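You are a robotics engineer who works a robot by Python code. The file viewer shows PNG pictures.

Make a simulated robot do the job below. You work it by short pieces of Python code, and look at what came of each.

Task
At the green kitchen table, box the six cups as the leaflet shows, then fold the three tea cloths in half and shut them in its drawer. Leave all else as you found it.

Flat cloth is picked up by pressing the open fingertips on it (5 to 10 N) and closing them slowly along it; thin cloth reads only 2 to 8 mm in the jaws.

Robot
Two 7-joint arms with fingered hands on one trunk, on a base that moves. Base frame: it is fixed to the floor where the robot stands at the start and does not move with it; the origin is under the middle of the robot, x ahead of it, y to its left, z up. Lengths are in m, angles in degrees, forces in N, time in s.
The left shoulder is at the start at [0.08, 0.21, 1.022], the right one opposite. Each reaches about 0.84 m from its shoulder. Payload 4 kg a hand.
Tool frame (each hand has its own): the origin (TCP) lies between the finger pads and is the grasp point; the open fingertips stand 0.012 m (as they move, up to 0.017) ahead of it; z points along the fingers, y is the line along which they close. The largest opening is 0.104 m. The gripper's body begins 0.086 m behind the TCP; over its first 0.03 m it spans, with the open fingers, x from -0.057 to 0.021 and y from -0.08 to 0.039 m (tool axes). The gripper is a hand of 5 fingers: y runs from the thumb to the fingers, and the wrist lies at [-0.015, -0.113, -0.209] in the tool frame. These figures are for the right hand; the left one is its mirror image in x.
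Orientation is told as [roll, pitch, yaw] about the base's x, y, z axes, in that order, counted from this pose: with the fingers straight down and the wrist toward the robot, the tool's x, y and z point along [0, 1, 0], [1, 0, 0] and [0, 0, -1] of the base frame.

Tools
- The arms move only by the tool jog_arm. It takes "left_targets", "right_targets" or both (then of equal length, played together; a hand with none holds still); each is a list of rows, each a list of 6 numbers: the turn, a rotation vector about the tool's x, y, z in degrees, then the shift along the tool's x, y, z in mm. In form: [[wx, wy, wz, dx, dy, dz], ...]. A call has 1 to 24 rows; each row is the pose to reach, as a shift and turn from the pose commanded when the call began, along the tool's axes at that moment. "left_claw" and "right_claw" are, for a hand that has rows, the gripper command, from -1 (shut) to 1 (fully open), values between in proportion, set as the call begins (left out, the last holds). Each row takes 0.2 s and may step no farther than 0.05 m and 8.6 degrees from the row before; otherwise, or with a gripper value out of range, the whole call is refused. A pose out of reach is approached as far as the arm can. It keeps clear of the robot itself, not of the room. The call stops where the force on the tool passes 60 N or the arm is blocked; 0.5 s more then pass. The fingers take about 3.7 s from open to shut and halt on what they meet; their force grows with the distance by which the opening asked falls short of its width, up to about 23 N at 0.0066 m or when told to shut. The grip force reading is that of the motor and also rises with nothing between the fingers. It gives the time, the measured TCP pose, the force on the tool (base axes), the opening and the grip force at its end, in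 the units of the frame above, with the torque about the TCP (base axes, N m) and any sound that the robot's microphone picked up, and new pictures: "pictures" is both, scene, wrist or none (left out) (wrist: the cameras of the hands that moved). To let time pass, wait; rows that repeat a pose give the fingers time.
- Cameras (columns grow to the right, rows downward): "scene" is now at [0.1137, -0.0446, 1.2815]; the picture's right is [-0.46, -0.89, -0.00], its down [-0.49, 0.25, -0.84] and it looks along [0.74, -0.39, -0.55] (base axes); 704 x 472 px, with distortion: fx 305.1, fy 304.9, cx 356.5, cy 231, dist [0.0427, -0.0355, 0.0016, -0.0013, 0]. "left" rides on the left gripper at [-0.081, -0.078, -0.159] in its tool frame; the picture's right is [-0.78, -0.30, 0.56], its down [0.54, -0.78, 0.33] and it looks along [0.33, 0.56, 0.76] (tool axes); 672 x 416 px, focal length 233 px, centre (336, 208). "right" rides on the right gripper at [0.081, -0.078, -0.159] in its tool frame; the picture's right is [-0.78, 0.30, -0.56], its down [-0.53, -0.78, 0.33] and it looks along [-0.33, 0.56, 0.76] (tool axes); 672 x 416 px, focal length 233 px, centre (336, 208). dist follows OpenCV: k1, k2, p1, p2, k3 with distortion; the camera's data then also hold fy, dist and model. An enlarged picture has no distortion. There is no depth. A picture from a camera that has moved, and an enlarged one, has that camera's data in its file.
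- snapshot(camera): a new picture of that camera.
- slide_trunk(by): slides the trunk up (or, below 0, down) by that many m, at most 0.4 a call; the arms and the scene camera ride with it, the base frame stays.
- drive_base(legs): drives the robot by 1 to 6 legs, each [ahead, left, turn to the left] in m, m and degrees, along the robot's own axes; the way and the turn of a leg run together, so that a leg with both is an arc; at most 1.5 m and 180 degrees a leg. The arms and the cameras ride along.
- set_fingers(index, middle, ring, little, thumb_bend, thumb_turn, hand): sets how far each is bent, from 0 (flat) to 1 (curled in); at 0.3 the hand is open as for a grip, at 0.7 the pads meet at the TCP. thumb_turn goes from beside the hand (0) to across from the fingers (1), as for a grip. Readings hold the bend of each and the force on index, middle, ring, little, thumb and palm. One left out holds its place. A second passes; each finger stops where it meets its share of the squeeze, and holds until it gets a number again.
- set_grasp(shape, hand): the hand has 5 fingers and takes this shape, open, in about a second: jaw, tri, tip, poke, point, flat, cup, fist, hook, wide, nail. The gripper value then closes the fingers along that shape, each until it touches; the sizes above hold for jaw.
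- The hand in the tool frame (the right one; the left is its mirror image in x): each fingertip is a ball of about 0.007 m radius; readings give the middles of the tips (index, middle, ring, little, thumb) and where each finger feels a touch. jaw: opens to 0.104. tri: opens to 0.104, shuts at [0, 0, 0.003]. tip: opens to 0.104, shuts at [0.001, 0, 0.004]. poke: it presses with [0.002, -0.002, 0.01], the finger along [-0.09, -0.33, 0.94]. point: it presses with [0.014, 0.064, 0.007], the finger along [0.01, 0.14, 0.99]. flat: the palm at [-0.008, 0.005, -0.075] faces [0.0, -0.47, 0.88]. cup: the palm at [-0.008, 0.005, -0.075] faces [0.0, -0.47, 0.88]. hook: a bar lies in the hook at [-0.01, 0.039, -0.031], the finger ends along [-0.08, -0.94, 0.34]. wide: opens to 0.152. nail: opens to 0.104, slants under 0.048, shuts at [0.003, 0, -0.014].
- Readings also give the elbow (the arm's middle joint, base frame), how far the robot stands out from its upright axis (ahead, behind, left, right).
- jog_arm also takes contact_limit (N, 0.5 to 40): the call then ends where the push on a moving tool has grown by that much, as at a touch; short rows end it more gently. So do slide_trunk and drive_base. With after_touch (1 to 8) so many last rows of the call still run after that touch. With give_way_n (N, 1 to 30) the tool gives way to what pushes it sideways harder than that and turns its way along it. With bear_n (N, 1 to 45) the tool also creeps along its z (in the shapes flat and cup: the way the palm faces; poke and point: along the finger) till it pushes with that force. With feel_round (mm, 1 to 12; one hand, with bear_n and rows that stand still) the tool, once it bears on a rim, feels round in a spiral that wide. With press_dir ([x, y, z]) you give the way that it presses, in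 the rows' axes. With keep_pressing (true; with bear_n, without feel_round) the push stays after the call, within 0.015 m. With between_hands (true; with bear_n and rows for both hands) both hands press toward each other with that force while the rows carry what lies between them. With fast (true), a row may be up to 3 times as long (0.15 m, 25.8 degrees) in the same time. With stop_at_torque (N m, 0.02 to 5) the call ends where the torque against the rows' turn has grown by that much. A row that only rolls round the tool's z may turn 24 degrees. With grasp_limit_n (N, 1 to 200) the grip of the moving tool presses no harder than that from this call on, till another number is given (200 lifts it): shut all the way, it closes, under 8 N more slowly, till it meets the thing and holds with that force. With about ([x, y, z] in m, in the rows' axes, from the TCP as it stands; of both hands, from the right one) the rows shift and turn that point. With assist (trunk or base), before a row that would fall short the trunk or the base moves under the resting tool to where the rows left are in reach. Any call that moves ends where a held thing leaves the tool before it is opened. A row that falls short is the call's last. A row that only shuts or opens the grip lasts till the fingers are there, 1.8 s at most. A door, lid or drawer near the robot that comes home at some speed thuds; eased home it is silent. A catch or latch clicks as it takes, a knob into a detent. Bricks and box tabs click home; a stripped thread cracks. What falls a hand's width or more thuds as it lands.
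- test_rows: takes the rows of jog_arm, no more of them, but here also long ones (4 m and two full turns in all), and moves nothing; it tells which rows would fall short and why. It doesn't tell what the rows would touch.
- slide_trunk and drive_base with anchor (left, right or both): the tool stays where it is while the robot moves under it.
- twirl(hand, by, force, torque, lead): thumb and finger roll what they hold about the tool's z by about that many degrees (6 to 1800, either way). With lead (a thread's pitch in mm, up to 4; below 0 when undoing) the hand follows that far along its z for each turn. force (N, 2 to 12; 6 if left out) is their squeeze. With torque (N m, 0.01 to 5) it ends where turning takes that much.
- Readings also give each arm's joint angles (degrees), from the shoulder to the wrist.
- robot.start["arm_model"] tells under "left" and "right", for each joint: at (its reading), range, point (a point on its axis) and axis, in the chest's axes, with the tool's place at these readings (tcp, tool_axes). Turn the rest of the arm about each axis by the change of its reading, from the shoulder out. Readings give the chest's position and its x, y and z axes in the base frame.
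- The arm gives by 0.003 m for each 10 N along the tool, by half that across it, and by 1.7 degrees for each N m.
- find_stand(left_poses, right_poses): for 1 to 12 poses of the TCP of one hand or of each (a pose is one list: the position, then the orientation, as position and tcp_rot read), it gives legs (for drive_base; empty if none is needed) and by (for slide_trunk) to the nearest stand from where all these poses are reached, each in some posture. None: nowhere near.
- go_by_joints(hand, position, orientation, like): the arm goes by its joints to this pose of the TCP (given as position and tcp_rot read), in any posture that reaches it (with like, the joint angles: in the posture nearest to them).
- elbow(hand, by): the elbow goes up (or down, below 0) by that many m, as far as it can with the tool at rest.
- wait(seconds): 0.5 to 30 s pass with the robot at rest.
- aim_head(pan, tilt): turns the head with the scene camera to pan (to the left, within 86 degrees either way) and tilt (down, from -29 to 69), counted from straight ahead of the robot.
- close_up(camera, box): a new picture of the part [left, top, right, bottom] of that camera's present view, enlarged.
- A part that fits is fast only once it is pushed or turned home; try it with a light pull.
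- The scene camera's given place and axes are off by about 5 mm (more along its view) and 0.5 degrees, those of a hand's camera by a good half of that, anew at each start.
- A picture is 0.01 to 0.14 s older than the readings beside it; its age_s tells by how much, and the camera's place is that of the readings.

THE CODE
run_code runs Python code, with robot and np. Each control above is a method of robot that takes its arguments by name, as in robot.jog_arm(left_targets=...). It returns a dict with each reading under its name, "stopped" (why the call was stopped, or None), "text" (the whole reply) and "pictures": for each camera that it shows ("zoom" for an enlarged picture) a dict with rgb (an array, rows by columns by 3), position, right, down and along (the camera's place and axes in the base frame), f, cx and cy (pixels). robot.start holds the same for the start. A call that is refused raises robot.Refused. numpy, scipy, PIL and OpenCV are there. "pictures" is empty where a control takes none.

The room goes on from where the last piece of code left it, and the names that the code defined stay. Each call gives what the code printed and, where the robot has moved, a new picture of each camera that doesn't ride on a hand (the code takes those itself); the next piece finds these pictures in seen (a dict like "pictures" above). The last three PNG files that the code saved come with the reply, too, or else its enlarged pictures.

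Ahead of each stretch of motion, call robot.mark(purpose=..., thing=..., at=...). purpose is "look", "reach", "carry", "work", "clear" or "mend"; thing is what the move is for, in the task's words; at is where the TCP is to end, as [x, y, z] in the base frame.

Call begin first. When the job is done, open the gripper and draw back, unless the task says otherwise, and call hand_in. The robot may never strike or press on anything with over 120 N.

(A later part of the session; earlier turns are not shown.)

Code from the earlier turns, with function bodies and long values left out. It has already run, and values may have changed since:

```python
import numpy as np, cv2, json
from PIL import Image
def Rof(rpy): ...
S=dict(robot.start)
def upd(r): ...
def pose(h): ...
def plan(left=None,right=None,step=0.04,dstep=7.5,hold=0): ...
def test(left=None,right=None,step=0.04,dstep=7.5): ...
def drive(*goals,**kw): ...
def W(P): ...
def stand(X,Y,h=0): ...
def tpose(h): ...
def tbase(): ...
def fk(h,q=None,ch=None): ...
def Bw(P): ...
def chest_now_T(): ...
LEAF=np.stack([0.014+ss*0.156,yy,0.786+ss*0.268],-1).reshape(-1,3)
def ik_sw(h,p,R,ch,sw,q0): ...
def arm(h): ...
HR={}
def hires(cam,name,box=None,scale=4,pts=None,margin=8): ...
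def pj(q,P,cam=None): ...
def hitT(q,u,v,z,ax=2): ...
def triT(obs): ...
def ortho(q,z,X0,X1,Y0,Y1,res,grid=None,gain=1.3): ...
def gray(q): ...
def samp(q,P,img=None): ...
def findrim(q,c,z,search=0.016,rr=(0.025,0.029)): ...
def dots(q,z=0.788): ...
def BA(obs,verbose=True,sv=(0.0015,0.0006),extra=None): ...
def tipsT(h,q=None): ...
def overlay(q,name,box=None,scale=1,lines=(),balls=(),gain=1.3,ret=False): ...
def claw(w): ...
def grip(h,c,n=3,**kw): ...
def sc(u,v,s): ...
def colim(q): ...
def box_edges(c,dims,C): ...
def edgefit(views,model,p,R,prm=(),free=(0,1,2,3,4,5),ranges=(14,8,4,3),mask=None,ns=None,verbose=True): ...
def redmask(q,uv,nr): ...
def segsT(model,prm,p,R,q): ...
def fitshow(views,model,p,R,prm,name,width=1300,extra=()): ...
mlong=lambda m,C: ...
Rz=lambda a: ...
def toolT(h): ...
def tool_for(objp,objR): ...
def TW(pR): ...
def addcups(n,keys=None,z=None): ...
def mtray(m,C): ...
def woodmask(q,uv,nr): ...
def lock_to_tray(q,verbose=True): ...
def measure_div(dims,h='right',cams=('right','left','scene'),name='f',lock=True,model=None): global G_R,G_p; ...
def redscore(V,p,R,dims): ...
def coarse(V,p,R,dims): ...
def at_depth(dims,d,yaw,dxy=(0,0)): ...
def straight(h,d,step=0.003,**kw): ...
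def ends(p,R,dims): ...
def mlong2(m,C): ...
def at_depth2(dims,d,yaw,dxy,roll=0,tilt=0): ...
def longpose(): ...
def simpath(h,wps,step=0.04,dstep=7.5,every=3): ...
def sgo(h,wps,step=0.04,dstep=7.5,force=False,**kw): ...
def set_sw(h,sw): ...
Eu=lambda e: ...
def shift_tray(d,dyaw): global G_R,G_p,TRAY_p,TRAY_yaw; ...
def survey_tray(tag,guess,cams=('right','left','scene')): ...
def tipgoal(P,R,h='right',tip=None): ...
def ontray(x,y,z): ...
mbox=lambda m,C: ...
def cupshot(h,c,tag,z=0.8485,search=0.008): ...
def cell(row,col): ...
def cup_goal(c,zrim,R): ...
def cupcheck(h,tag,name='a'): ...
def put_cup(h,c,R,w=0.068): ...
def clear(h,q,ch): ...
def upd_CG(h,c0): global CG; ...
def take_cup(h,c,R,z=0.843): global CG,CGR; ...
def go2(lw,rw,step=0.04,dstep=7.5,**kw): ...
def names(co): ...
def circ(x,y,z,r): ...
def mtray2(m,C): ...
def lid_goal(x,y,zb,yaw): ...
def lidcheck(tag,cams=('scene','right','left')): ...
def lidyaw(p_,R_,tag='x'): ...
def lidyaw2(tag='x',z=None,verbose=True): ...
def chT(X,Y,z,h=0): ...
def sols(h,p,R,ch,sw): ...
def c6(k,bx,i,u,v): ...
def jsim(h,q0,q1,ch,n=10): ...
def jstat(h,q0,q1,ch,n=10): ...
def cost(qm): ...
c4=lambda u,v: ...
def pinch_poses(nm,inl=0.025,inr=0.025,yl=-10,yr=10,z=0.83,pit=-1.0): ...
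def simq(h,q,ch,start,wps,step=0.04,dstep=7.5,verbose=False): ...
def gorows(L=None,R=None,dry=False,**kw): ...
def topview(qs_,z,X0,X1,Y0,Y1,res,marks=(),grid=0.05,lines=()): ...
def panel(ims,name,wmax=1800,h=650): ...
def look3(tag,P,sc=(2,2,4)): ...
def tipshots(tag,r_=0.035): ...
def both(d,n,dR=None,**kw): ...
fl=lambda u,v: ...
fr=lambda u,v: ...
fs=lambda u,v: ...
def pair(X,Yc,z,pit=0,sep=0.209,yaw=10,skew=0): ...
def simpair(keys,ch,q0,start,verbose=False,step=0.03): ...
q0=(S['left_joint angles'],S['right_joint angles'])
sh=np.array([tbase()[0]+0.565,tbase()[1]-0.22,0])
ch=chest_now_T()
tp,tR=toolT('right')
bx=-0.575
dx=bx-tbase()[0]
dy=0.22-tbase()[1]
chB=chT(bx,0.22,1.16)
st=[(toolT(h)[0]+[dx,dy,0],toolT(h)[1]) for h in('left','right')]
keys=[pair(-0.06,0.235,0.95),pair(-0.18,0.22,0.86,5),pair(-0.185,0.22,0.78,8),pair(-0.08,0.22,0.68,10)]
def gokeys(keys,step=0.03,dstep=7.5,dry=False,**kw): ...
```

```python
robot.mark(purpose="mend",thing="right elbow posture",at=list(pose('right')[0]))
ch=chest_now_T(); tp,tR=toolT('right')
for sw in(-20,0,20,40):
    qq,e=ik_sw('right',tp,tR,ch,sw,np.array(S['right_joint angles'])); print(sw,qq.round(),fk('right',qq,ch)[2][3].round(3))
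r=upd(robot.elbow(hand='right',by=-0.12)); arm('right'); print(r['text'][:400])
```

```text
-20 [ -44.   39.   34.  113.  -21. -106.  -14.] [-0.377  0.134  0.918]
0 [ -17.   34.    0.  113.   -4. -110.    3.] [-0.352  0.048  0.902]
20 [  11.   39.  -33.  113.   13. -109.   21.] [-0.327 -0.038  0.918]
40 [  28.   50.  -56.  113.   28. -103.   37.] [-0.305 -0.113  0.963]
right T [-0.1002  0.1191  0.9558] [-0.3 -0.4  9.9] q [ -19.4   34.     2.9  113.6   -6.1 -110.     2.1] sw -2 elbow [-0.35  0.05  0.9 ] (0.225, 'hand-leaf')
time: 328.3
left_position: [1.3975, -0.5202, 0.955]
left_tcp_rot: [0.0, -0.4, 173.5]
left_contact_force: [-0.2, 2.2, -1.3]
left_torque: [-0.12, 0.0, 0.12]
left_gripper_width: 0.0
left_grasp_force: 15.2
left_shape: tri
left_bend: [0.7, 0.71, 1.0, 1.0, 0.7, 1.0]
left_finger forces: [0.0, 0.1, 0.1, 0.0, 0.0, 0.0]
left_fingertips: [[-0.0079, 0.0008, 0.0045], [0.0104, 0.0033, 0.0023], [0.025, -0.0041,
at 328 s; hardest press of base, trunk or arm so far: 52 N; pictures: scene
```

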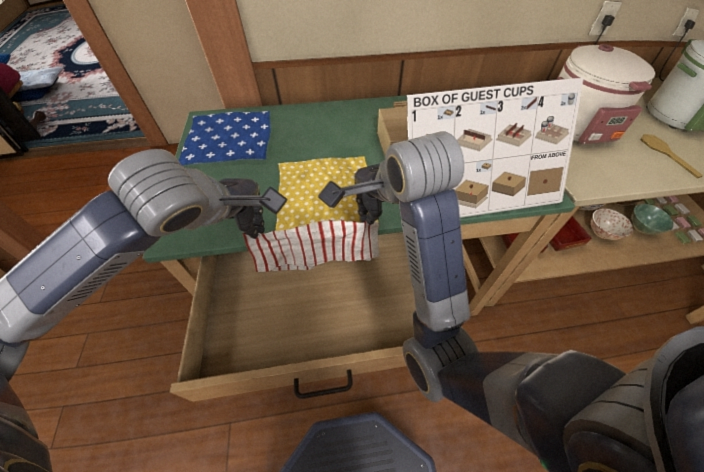

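```python
robot.mark(purpose="carry",thing="red-striped tea cloth",at=list(W([-0.08,0.115,0.68])))
SEP=0.207; YC=0.222
keys=[pair(-0.115,YC,0.89,0,SEP),pair(-0.175,YC,0.825,0,SEP)]
simpair(keys+[pair(-0.178,YC,0.775,3,SEP),pair(-0.08,YC,0.68,10,SEP)],chest_now_T(),(S['left_joint angles'],S['right_joint angles']),[toolT('left'),toolT('right')])
r=gokeys(keys,step=0.02)
P3=[(x,y,z) for x in(-0.27,-0.1) for y in(0.06,0.38) for z in(0.66,0.84)]
V=look3('R4',P3,(2,2,4))
```

```text
left [ 43.  47. -99.  81.  29. -55.  45.] {'err': 0.0, 'marg': 25, 'j6': 55, 'jump': 8, 'clear': (0.291, 'cam-leaf')}
right [-17.  14.   5.  79.  -1. -66.   3.] {'err': 0.0, 'marg': 10, 'j6': 66, 'jump': 8, 'clear': (0.099, 'hand-leaf')}
left {'clear': (0.376, 'hand-leaf'), 'err': 0.0, 'margin': 24, 'j6': 78, 'jump': 5, 'sw': 57, 'n': 8, 'ok': True}
right {'clear': (0.206, 'hand-leaf'), 'err': 0.0, 'margin': 9, 'j6': 84, 'jump': 5, 'sw': 0, 'n': 8, 'ok': False}
every row is in reach
left p [1.4719, -0.514, 0.8253] rot [0.0, -0.5, 173.5] F [0.1, 1.2, -0.8] w 0.0 gf 14.9 ff [0.1, 0.0, 0.1, 0.1, 0.0, 0.1]
right p [1.46, -0.3077, 0.8248] rot [0.1, -0.6, -166.5] F [-0.3, -1.8, -0.9] w 0.0 gf 14.8 ff [0.0, 0.0, 0.0, 0.0, 0.0, 0.1]
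  > left joints allow a turn about the tool's z of: [230.0, -50.0]
  > right joints allow a turn about the tool's z of: [60.0, -230.0]
  > hardest press of base, trunk or arm so far: 52 N
  > stops so far: 1
left T [-0.175   0.3255  0.8253] [  0.   -0.5 -10.1] q [  61.2   49.2 -107.3  123.    16.4  -77.7   55.5] sw 57 elbow [-0.4   0.63  0.97] (0.388, 'hand-leaf')
right T [-0.176   0.1189  0.8248] [ 0.1 -0.6  9.9] q [-22.9  -0.6   1.  121.5  -7.  -83.8  10.2] sw 0 elbow [-0.52 -0.01  0.86] (0.225, 'hand-leaf')
at 332 s; hardest press of base, trunk or arm so far: 52 N; pictures: scene, a.png, b.png
```

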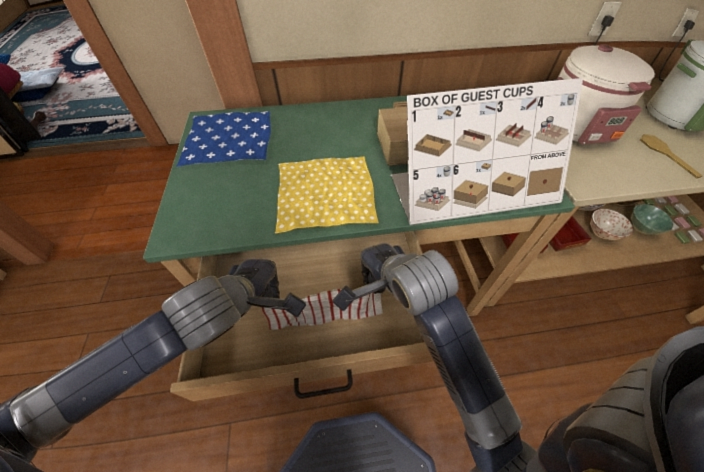

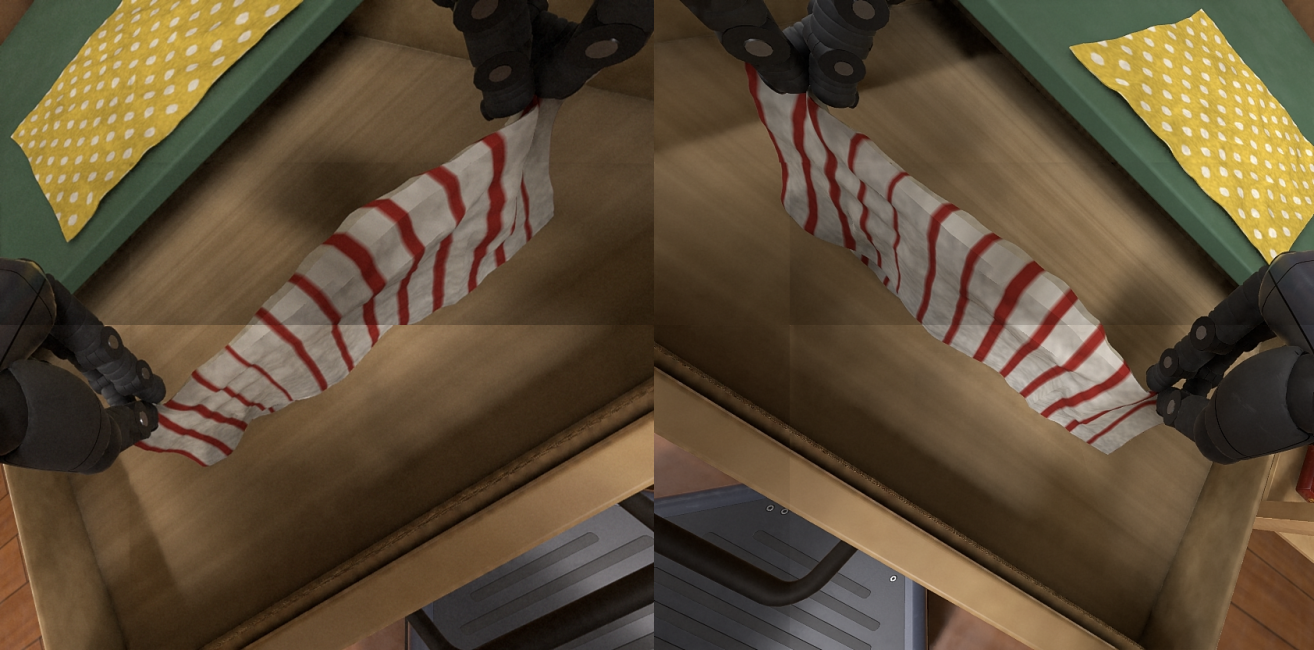

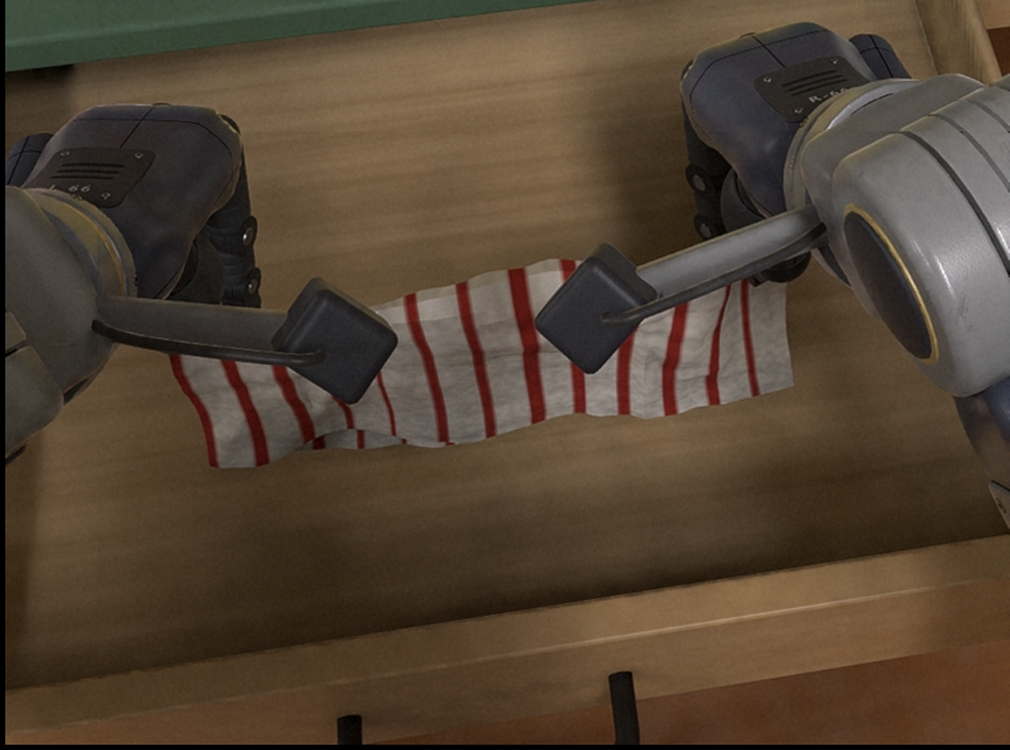

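```python
def panelmaps(V):
    sl=V[0]['rgb'].shape[0]/650; sr=V[1]['rgb'].shape[0]/650; ss=V[2]['rgb'].shape[0]/750; wl_=int(V[0]['rgb'].shape[1]/sl)
    return (lambda u,v:(V[0],u*sl,v*sl)),(lambda u,v:(V[1],(u-wl_)*sr,v*sr)),(lambda u,v:(V[2],u*ss,v*ss))
fl,fr,fs=panelmaps(V)
print('near L',triT([fl(210,467),fr(784,207),fs(209,466)]))
print('near R',triT([fl(553,215),fr(1111,454),fs(794,386)]))
print('floor L',hitT(*fl(70,490),0.514,1),hitT(*fl(125,645),0.514,1),'floor R',hitT(*fr(1213,465),-0.023,1),hitT(*fr(1145,620),-0.023,1))
print('front inner top',hitT(*fl(500,478),0.742),hitT(*fr(900,505),0.742),hitT(*fs(500,610),0.751))
for z in(0.69,0.70): print('far hem',hitT(*fs(362,449),z),hitT(*fl(285,405),z))
```

```text
near L (array([-0.1899,  0.3539,  0.7055]), array([0.0022, 0.0006, 0.0017]))
near R (array([-0.1923,  0.0946,  0.7105]), array([0.0014, 0.0026, 0.0012]))
floor L [-0.1135  0.514   0.6634] [-0.252   0.514   0.6597] floor R [-0.123  -0.023   0.6666] [-0.2632 -0.023   0.6601]
front inner top [-0.2772  0.2254  0.742 ] [-0.2796  0.1837  0.742 ] [-0.2816  0.2324  0.751 ]
far hem [-0.1857  0.2911  0.69  ] [-0.1832  0.2807  0.69  ]
far hem [-0.1896  0.2897  0.7   ] [-0.1859  0.28    0.7   ]
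at 332 s; hardest press of base, trunk or arm so far: 52 N; pictures: none, as the robot has not moved
```

```python
keys=[pair(-0.174,YC,0.80,0,SEP),pair(-0.168,YC,0.775,1,SEP),pair(-0.135,YC,0.728,5,SEP)]
r=gokeys(keys,step=0.011)
P3=[(x,y,z) for x in(-0.25,-0.04) for y in(0.06,0.38) for z in(0.66,0.74)]
V=look3('R5',P3,(2,2,4))
```

```text
left {'clear': (0.342, 'cam-leaf'), 'err': 0.0, 'margin': 26, 'j6': 63, 'jump': 3, 'sw': 60, 'n': 10, 'ok': True}
right {'clear': (0.149, 'hand-leaf'), 'err': 0.0, 'margin': 27, 'j6': 70, 'jump': 3, 'sw': 0, 'n': 10, 'ok': True}
every row is in reach
left p [1.4318, -0.5168, 0.7277] rot [-0.9, 4.2, 173.6] F [0.9, 1.3, 0.9] w 0.0 gf 15.1 ff [0.0, 0.0, 0.0, 0.0, 0.0, 0.0]
right p [1.4191, -0.3095, 0.7285] rot [0.9, 4.3, -166.6] F [-0.3, -1.8, -0.2] w 0.0 gf 14.4 ff [0.0, 0.0, 0.0, 0.1, 0.0, 0.0]
  > left joints allow a turn about the tool's z of: [40.0, -80.0]
  > right joints allow a turn about the tool's z of: [180.0, -200.0]
  > hardest press of base, trunk or arm so far: 52 N
  > stops so far: 1
left T [-0.1348  0.3258  0.7277] [ -0.9   4.2 -10. ] q [  57.2   45.5 -109.1  101.9   17.5  -62.5   52.5] sw 59 elbow [-0.39  0.61  0.96] (0.345, 'cam-leaf')
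right T [-0.135   0.1181  0.7285] [0.9 4.3 9.8] q [-20.4   2.1   3.  100.5  -3.4 -70.    7.7] sw 0 elbow [-0.51 -0.    0.86] (0.151, 'hand-leaf')
at 335 s; hardest press of base, trunk or arm so far: 52 N; pictures: scene, a.png, b.png
```

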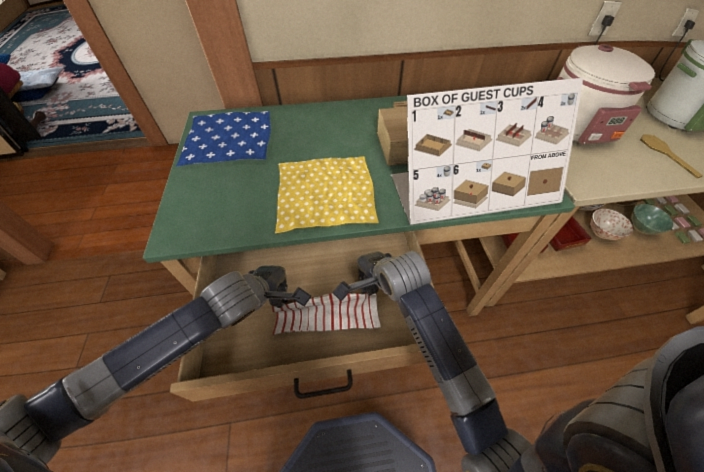

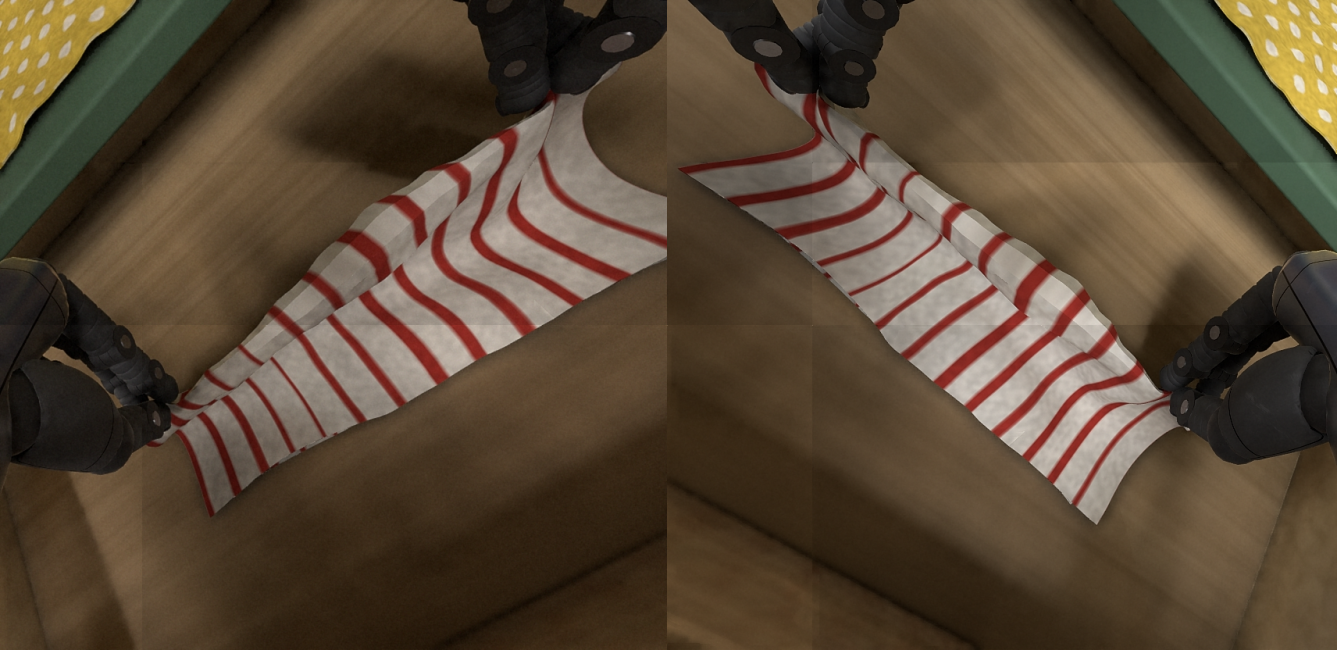

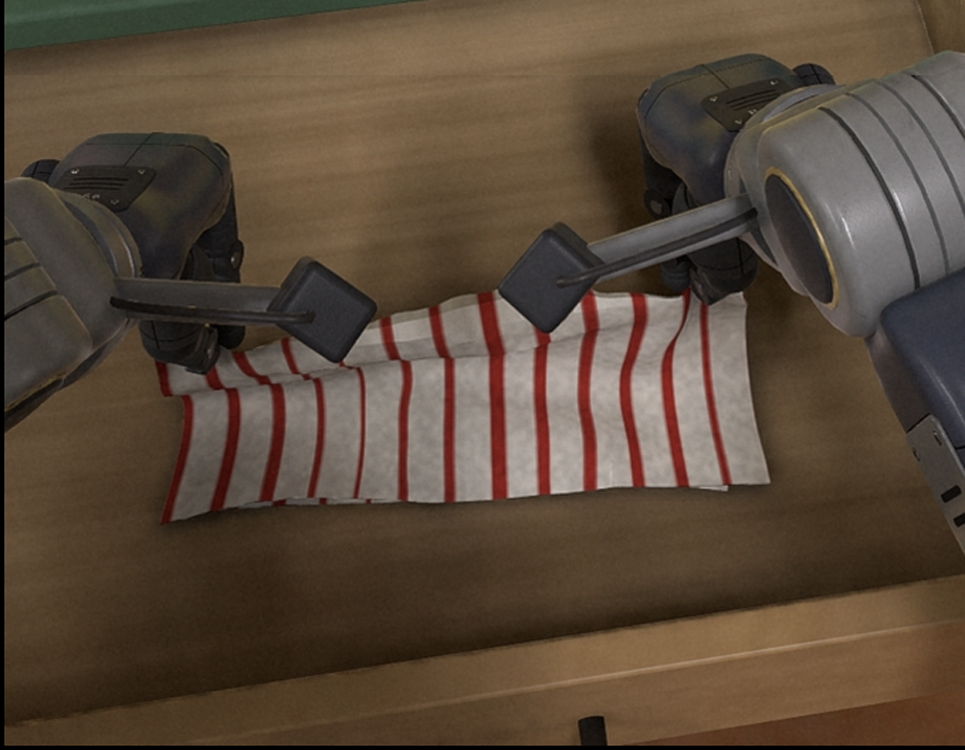

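```python
fl,fr,fs=panelmaps(V)
print('near L',triT([fl(212,516),fr(679,168),fs(163,522)]))
print('near R',triT([fr(1098,524),fs(770,484)]), 'bottom R',hitT(*fs(728,491),0.665),'mid',hitT(*fs(450,502),0.668))
xh=hitT(*fs(450,502),0.668)[0]
keys=[pair(xh+0.088,YC,0.698,9,SEP),pair(xh+0.108,YC,0.682,12,SEP)]
print(keys[-1][0][0])
r=gokeys(keys,step=0.011)
P3=[(x,y,z) for x in(-0.23,-0.02) for y in(0.06,0.38) for z in(0.66,0.70)]
V=look3('R6',P3,(2,2,4))
```

```text
near L (array([-0.188 ,  0.3557,  0.6663]), array([0.0007, 0.001 , 0.0004]))
near R (array([-0.2086,  0.0993,  0.6637]), array([0.001, 0.001])) bottom R [-0.21    0.1185  0.665 ] mid [-0.1983  0.2357  0.668 ]
[-0.0903  0.3255  0.682 ]
left {'clear': (0.294, 'cam-leaf'), 'err': 0.0, 'margin': 40, 'j6': 57, 'jump': 4, 'sw': 64, 'n': 6, 'ok': True}
right {'clear': (0.103, 'hand-leaf'), 'err': 0.0, 'margin': 45, 'j6': 69, 'jump': 4, 'sw': -1, 'n': 6, 'ok': True}
every row is in reach
left p [1.3875, -0.5195, 0.6825] rot [-2.2, 11.4, 173.5] F [0.6, 2.3, 0.8] w 0.0 gf 14.8 ff [0.0, 0.1, 0.0, 0.0, 0.1, 0.1]
right p [1.3747, -0.3127, 0.6815] rot [2.3, 11.5, -165.9] F [-0.4, -1.8, -0.7] w 0.0 gf 15.0 ff [0.0, 0.0, 0.1, 0.0, 0.1, 0.0]
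  > left joints allow a turn about the tool's z of: [110.0, -130.0]
  > right joints allow a turn about the tool's z of: [120.0, -110.0]
  > hardest press of base, trunk or arm so far: 52 N
  > stops so far: 1
left T [-0.0904  0.3257  0.6825] [ -2.2  11.4 -10.1] q [ 43.9  47.3 -99.8  82.5  31.2 -56.9  45. ] sw 64 elbow [-0.35  0.59  0.96] (0.296, 'cam-leaf')
right T [-0.0905  0.1185  0.6815] [ 2.3 11.5 10.5] q [-17.7  13.8   4.8  80.8  -0.2 -68.8   3. ] sw -1 elbow [-0.45  0.02  0.87] (0.104, 'hand-leaf')
at 336 s; hardest press of base, trunk or arm so far: 52 N; pictures: scene, a.png, b.png
```

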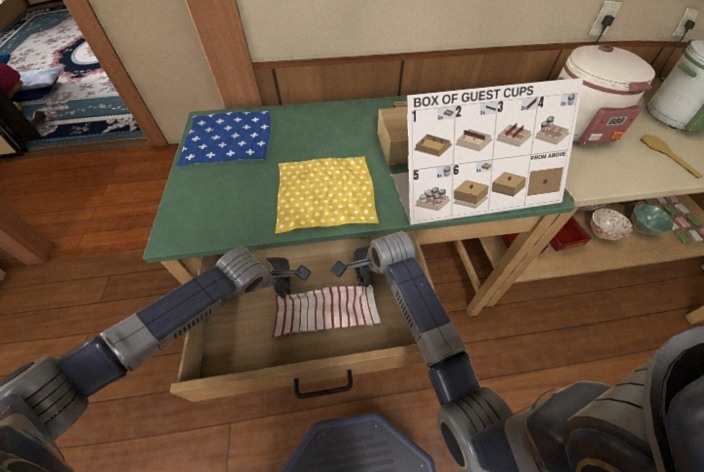

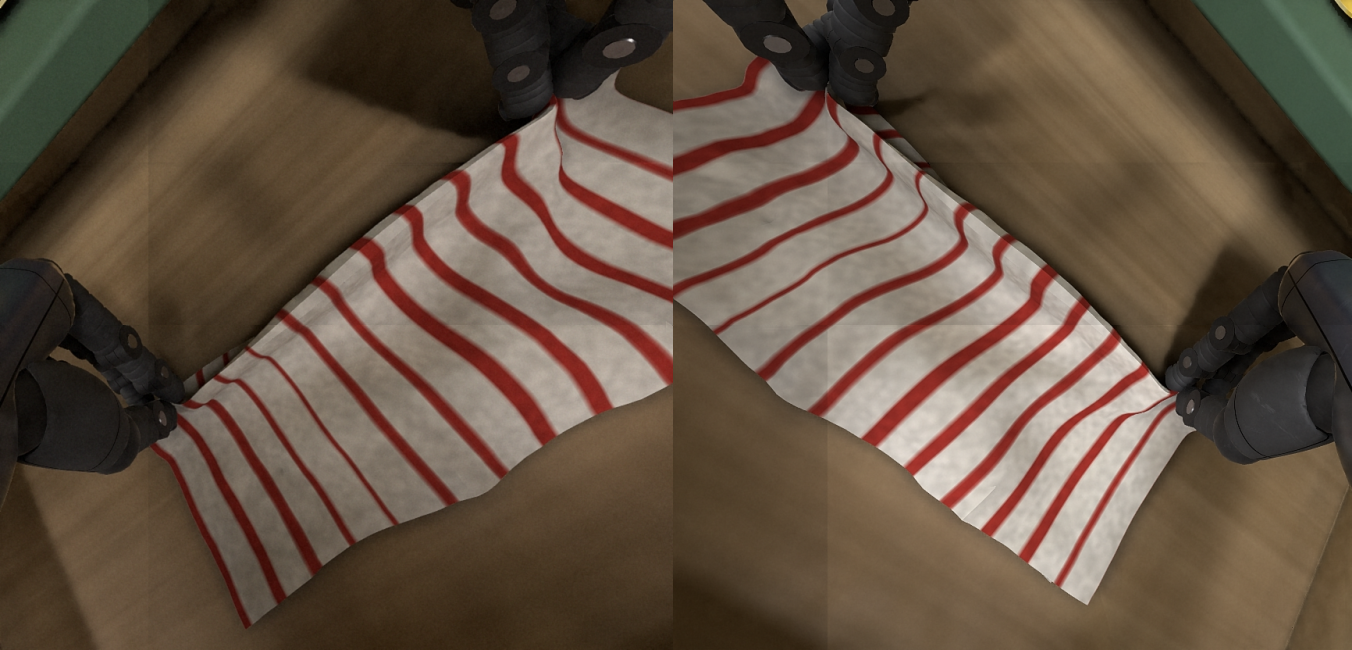

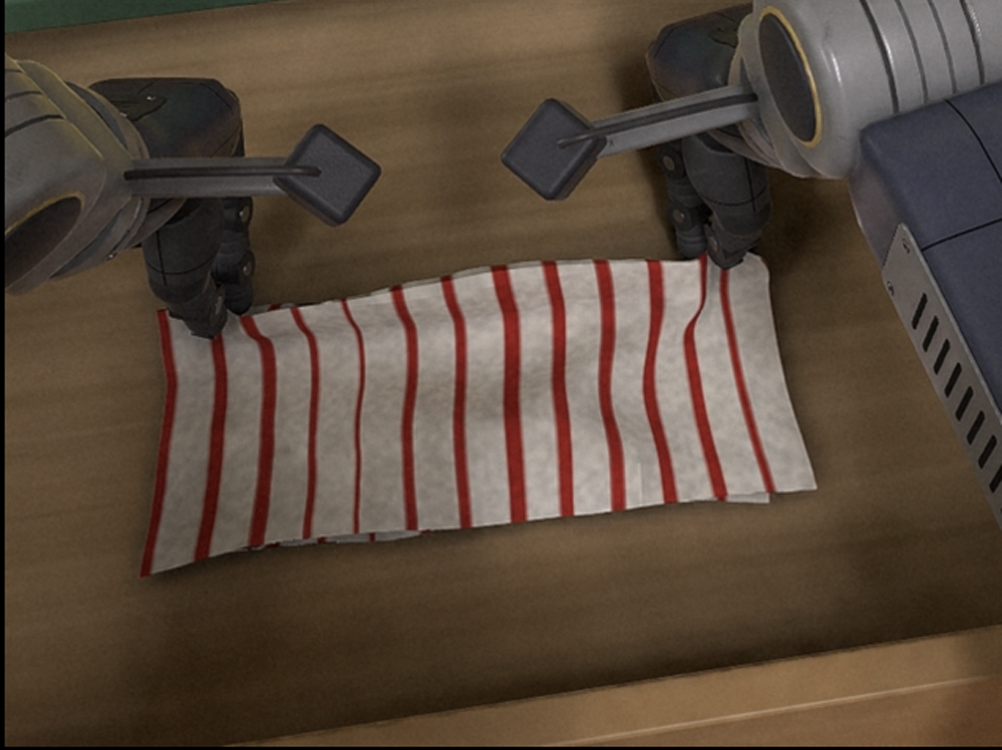

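```python
robot.mark(purpose="clear",thing="red-striped tea cloth",at=list(W([-0.09,0.118,0.80])))
r=gokeys([pair(-0.084,YC,0.686,10,SEP)],step=0.0015,left_claw=claw(0.028),right_claw=claw(0.028))
r=gokeys([pair(-0.083,YC,0.72,6,SEP),pair(-0.09,YC,0.80,0,SEP)],step=0.02)
P3=[(x,y,z) for x in(-0.24,-0.02) for y in(0.06,0.38) for z in(0.66,0.70)]
V=look3('R7',P3,(2,2,4))
Image.fromarray(topview(V,0.668,-0.26,-0.02,0.06,0.40,0.0006)).save('c.png')
```

```text
left {'clear': (0.294, 'cam-leaf'), 'err': 0.0, 'margin': 47, 'j6': 56, 'jump': 0, 'sw': 64, 'n': 5, 'ok': True}
right {'clear': (0.101, 'hand-leaf'), 'err': 0.0, 'margin': 47, 'j6': 67, 'jump': 0, 'sw': -1, 'n': 6, 'ok': True}
every row is in reach
left p [1.3808, -0.5208, 0.6855] rot [-1.8, 9.6, 173.3] F [-0.3, 0.1, -1.1] w 0.0288 gf 0.1 ff [0.0, 0.0, 0.0, 0.0, 0.0, 0.1]
right p [1.3676, -0.3141, 0.6852] rot [1.4, 9.5, -166.2] F [-1.2, 0.3, -0.8] w 0.0276 gf 0.0 ff [0.1, 0.0, 0.1, 0.0, 0.1, 0.0]
  > left joints allow a turn about the tool's z of: [120.0, -130.0]
  > right joints allow a turn about the tool's z of: [120.0, -110.0]
  > hardest press of base, trunk or arm so far: 52 N
  > stops so far: 1
left T [-0.0837  0.3266  0.6855] [ -1.8   9.6 -10.3] q [ 44.1  47.3 -99.7  82.7  29.5 -56.   45.1] sw 64 elbow [-0.35  0.59  0.96] (0.296, 'cam-leaf')
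right T [-0.0833  0.1195  0.6852] [ 1.4  9.5 10.2] q [-17.9  13.7   4.4  81.1  -1.3 -67.1   3.6] sw -1 elbow [-0.45  0.02  0.87] (0.103, 'hand-leaf')
left {'clear': (0.302, 'cam-leaf'), 'err': 0.0, 'margin': 43, 'j6': 58, 'jump': 4, 'sw': 62, 'n': 6, 'ok': True}
right {'clear': (0.103, 'hand-leaf'), 'err': 0.0, 'margin': 38, 'j6': 68, 'jump': 4, 'sw': -1, 'n': 6, 'ok': True}
every row is in reach
left p [1.3873, -0.5201, 0.8003] rot [0.3, -0.5, 173.6] F [1.6, -0.1, -0.3] w 0.0288 gf 0.1 ff [0.0, 0.0, 0.0, 0.0, 0.0, 0.1]
right p [1.3737, -0.3124, 0.8002] rot [0.0, -0.5, -166.7] F [-0.9, -1.5, -2.2] w 0.0276 gf 0.1 ff [0.0, 0.1, 0.0, 0.1, 0.0, 0.0]
  > left joints allow a turn about the tool's z of: [200.0, -70.0]
  > right joints allow a turn about the tool's z of: [180.0, -200.0]
  > hardest press of base, trunk or arm so far: 52 N
  > stops so far: 1
left T [-0.0902  0.3263  0.8003] [  0.3  -0.5 -10. ] q [ 50.4  52.5 -97.7 104.9  23.3 -68.   51.1] sw 62 elbow [-0.36  0.62  0.98] (0.346, 'hand-leaf')
right T [-0.0895  0.1182  0.8002] [-0.  -0.5  9.7] q [-18.9  11.8   3.2 103.3  -4.2 -77.6   5. ] sw -1 elbow [-0.46  0.02  0.86] (0.148, 'hand-leaf')
at 341 s; hardest press of base, trunk or arm so far: 52 N; pictures: scene, a.png, b.png, c.png
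```

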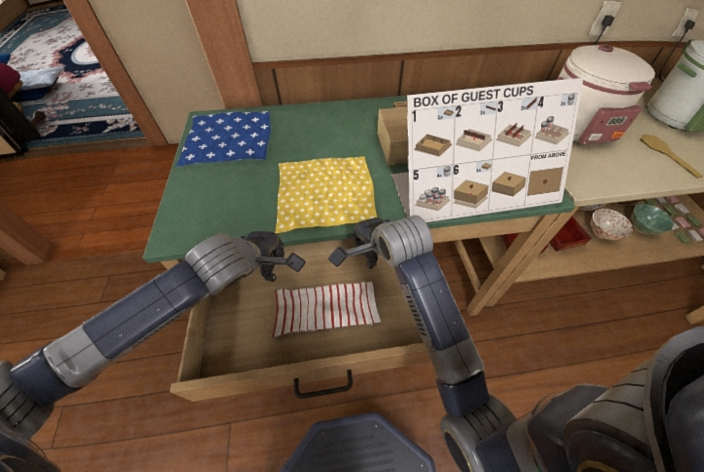

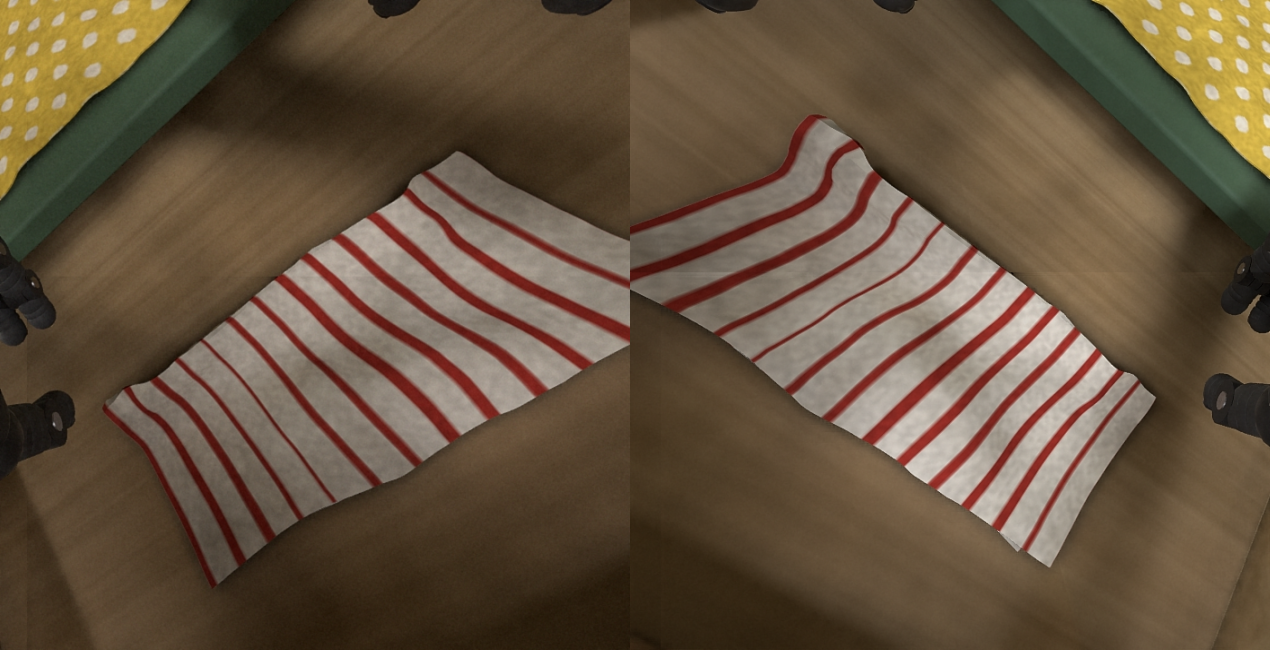

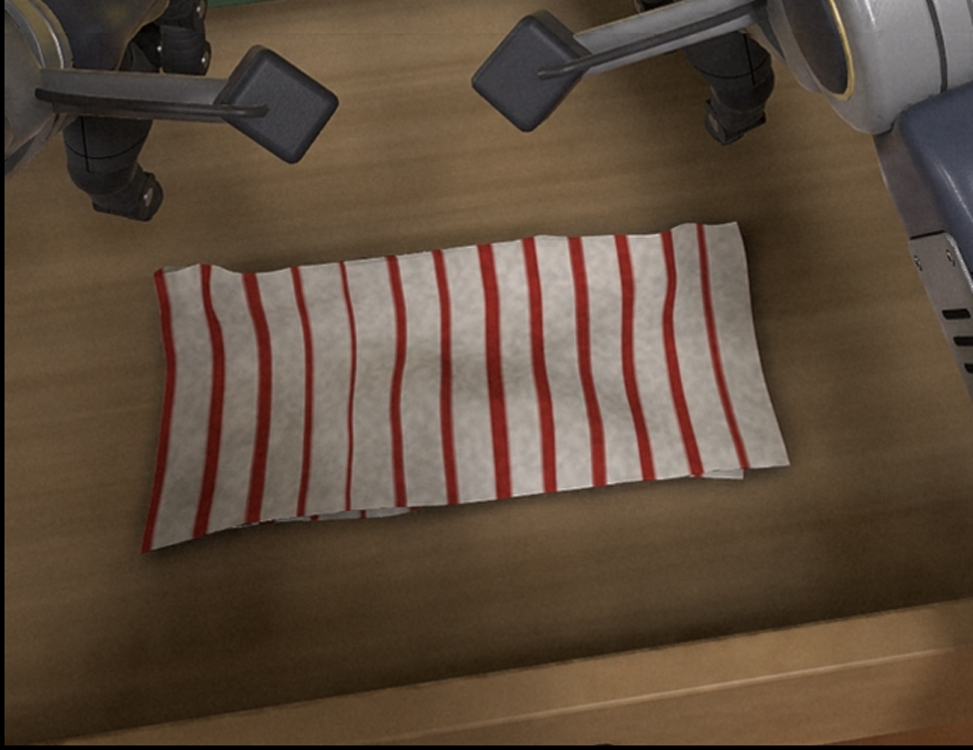

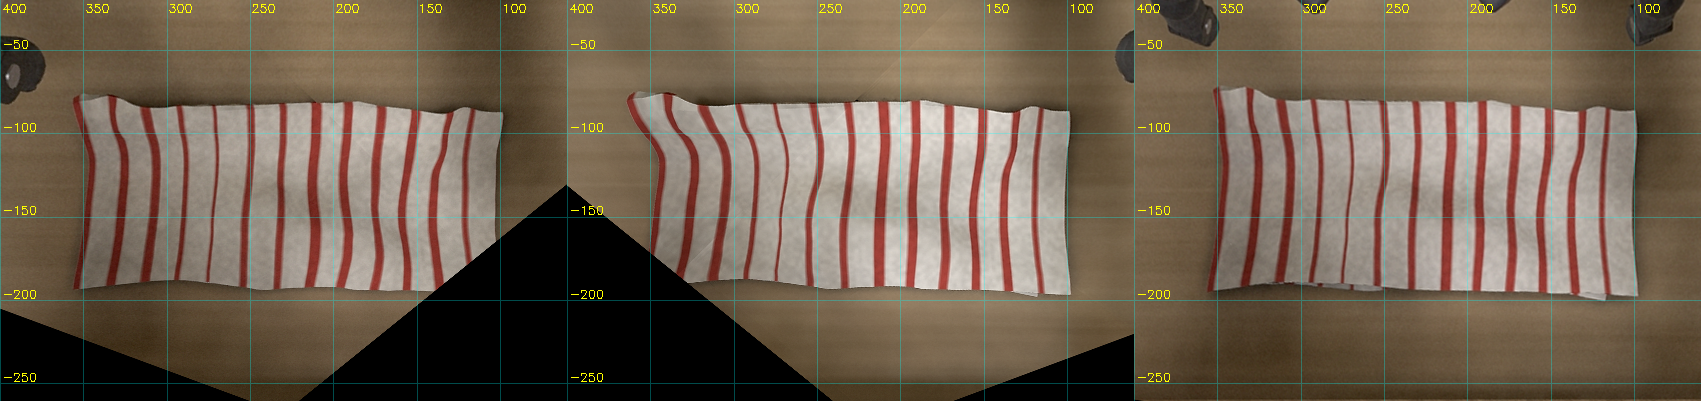

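```python
qs=hires('scene','sceneY0',box=[260,70,520,250],scale=5)
im=qs['rgb'].copy()
for u,v in pj(qs,LEAF[LEAF[:,1]>-0.06]): cv2.circle(im,(int(u),int(v)),2,(0,255,255),-1)
Image.fromarray(im).save('a.png')
Image.fromarray(topview([qs,HR['sceneCl0']],0.785,-0.01,0.32,0.0,0.36,0.0006)).save('b.png')
YL,YR=pinch_poses('yellow',z=0.799,inl=0.025,inr=0.03,yr=6,yl=-14,pit=-0.5)
YL=(YL[0]+[0.007,0,0],YL[1]); YR=(YR[0]+[0.007,0,0],YR[1]); print(YL[0],YR[0])
keys=[pair(-0.06,YC,0.835,0,SEP),((YL[0]+[-0.05,0.012,0.045],YL[1]),(YR[0]+[-0.05,0.014,0.045],YR[1])),((YL[0]+[0,0,0.012],YL[1]),(YR[0]+[0,0,0.012],YR[1]))]
print(simpath('right',[TW(k[1]) for k in keys],0.03,7.5,1))
gokeys(keys,dry=True)
```

```text
[0.1595 0.295  0.799 ] [0.1556 0.088  0.799 ]
0 [-0.072  0.118  0.821] [-0. -0. 10.] [-18.  17.   4. 101.  -3. -81.   3.] e0.000 sw-1 (0.141, 'hand-leaf')
1 [-0.051  0.118  0.835] [-0. -0. 10.] [-17.  22.   4.  98.  -3. -83.   2.] e0.000 sw-2 (0.132, 'hand-leaf')
2 [-0.024  0.115  0.837] [ 0. -1.  9.] [-16.  26.   5.  92.  -3. -81.   1.] e0.000 sw-2 (0.113, 'hand-leaf')
3 [0.003 0.112 0.838] [ 0. -0.  8.] [-15.  31.   5.  86.  -3. -79.   1.] e0.000 sw-3 (0.094, 'hand-leaf')
4 [0.031 0.109 0.84 ] [-0. -0.  8.] [-14.  35.   5.  79.  -3. -77.   0.] e0.000 sw-3 (0.077, 'hand-leaf')
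5 [0.058 0.107 0.841] [ 0. -1.  7.] [-13.  40.   5.  72.  -4. -74.   0.] e0.000 sw-4 (0.063, 'hand-leaf')
6 [0.085 0.104 0.843] [-0. -0.  6.] [-12.  45.   6.  64.  -4. -71.   0.] e0.000 sw-4 (0.052, 'hand-leaf')
7 [0.111 0.1   0.84 ] [-0. -0.  6.] [-11.  49.   6.  56.  -4. -68.   0.] e0.000 sw-4 (0.044, 'hand-leaf')
8 [0.133 0.094 0.826] [-0. -0.  6.] [-10.  53.   6.  46.  -4. -62.  -1.] e0.000 sw-5 (0.037, 'hand-leaf')
9 [0.156 0.088 0.811] [-0. -0.  6.] [ -8.  58.   6.  35.  -4. -55.  -2.] e0.000 sw-5 (0.031, 'hand-leaf')
{'clear': (0.031, 'hand-leaf'), 'err': 0.0, 'margin': 32, 'j6': 55, 'jump': 11, 'sw': -5, 'n': 10, 'ok': True}
left {'clear': (0.22, 'cam-leaf'), 'err': 0.0, 'margin': 28, 'j6': 44, 'jump': 13, 'sw': 69, 'n': 10, 'ok': True}
right {'clear': (0.031, 'hand-leaf'), 'err': 0.0, 'margin': 32, 'j6': 55, 'jump': 11, 'sw': -5, 'n': 10, 'ok': True}
every row is in reach
at 341 s; hardest press of base, trunk or arm so far: 52 N; pictures: scene, a.png, b.png
```

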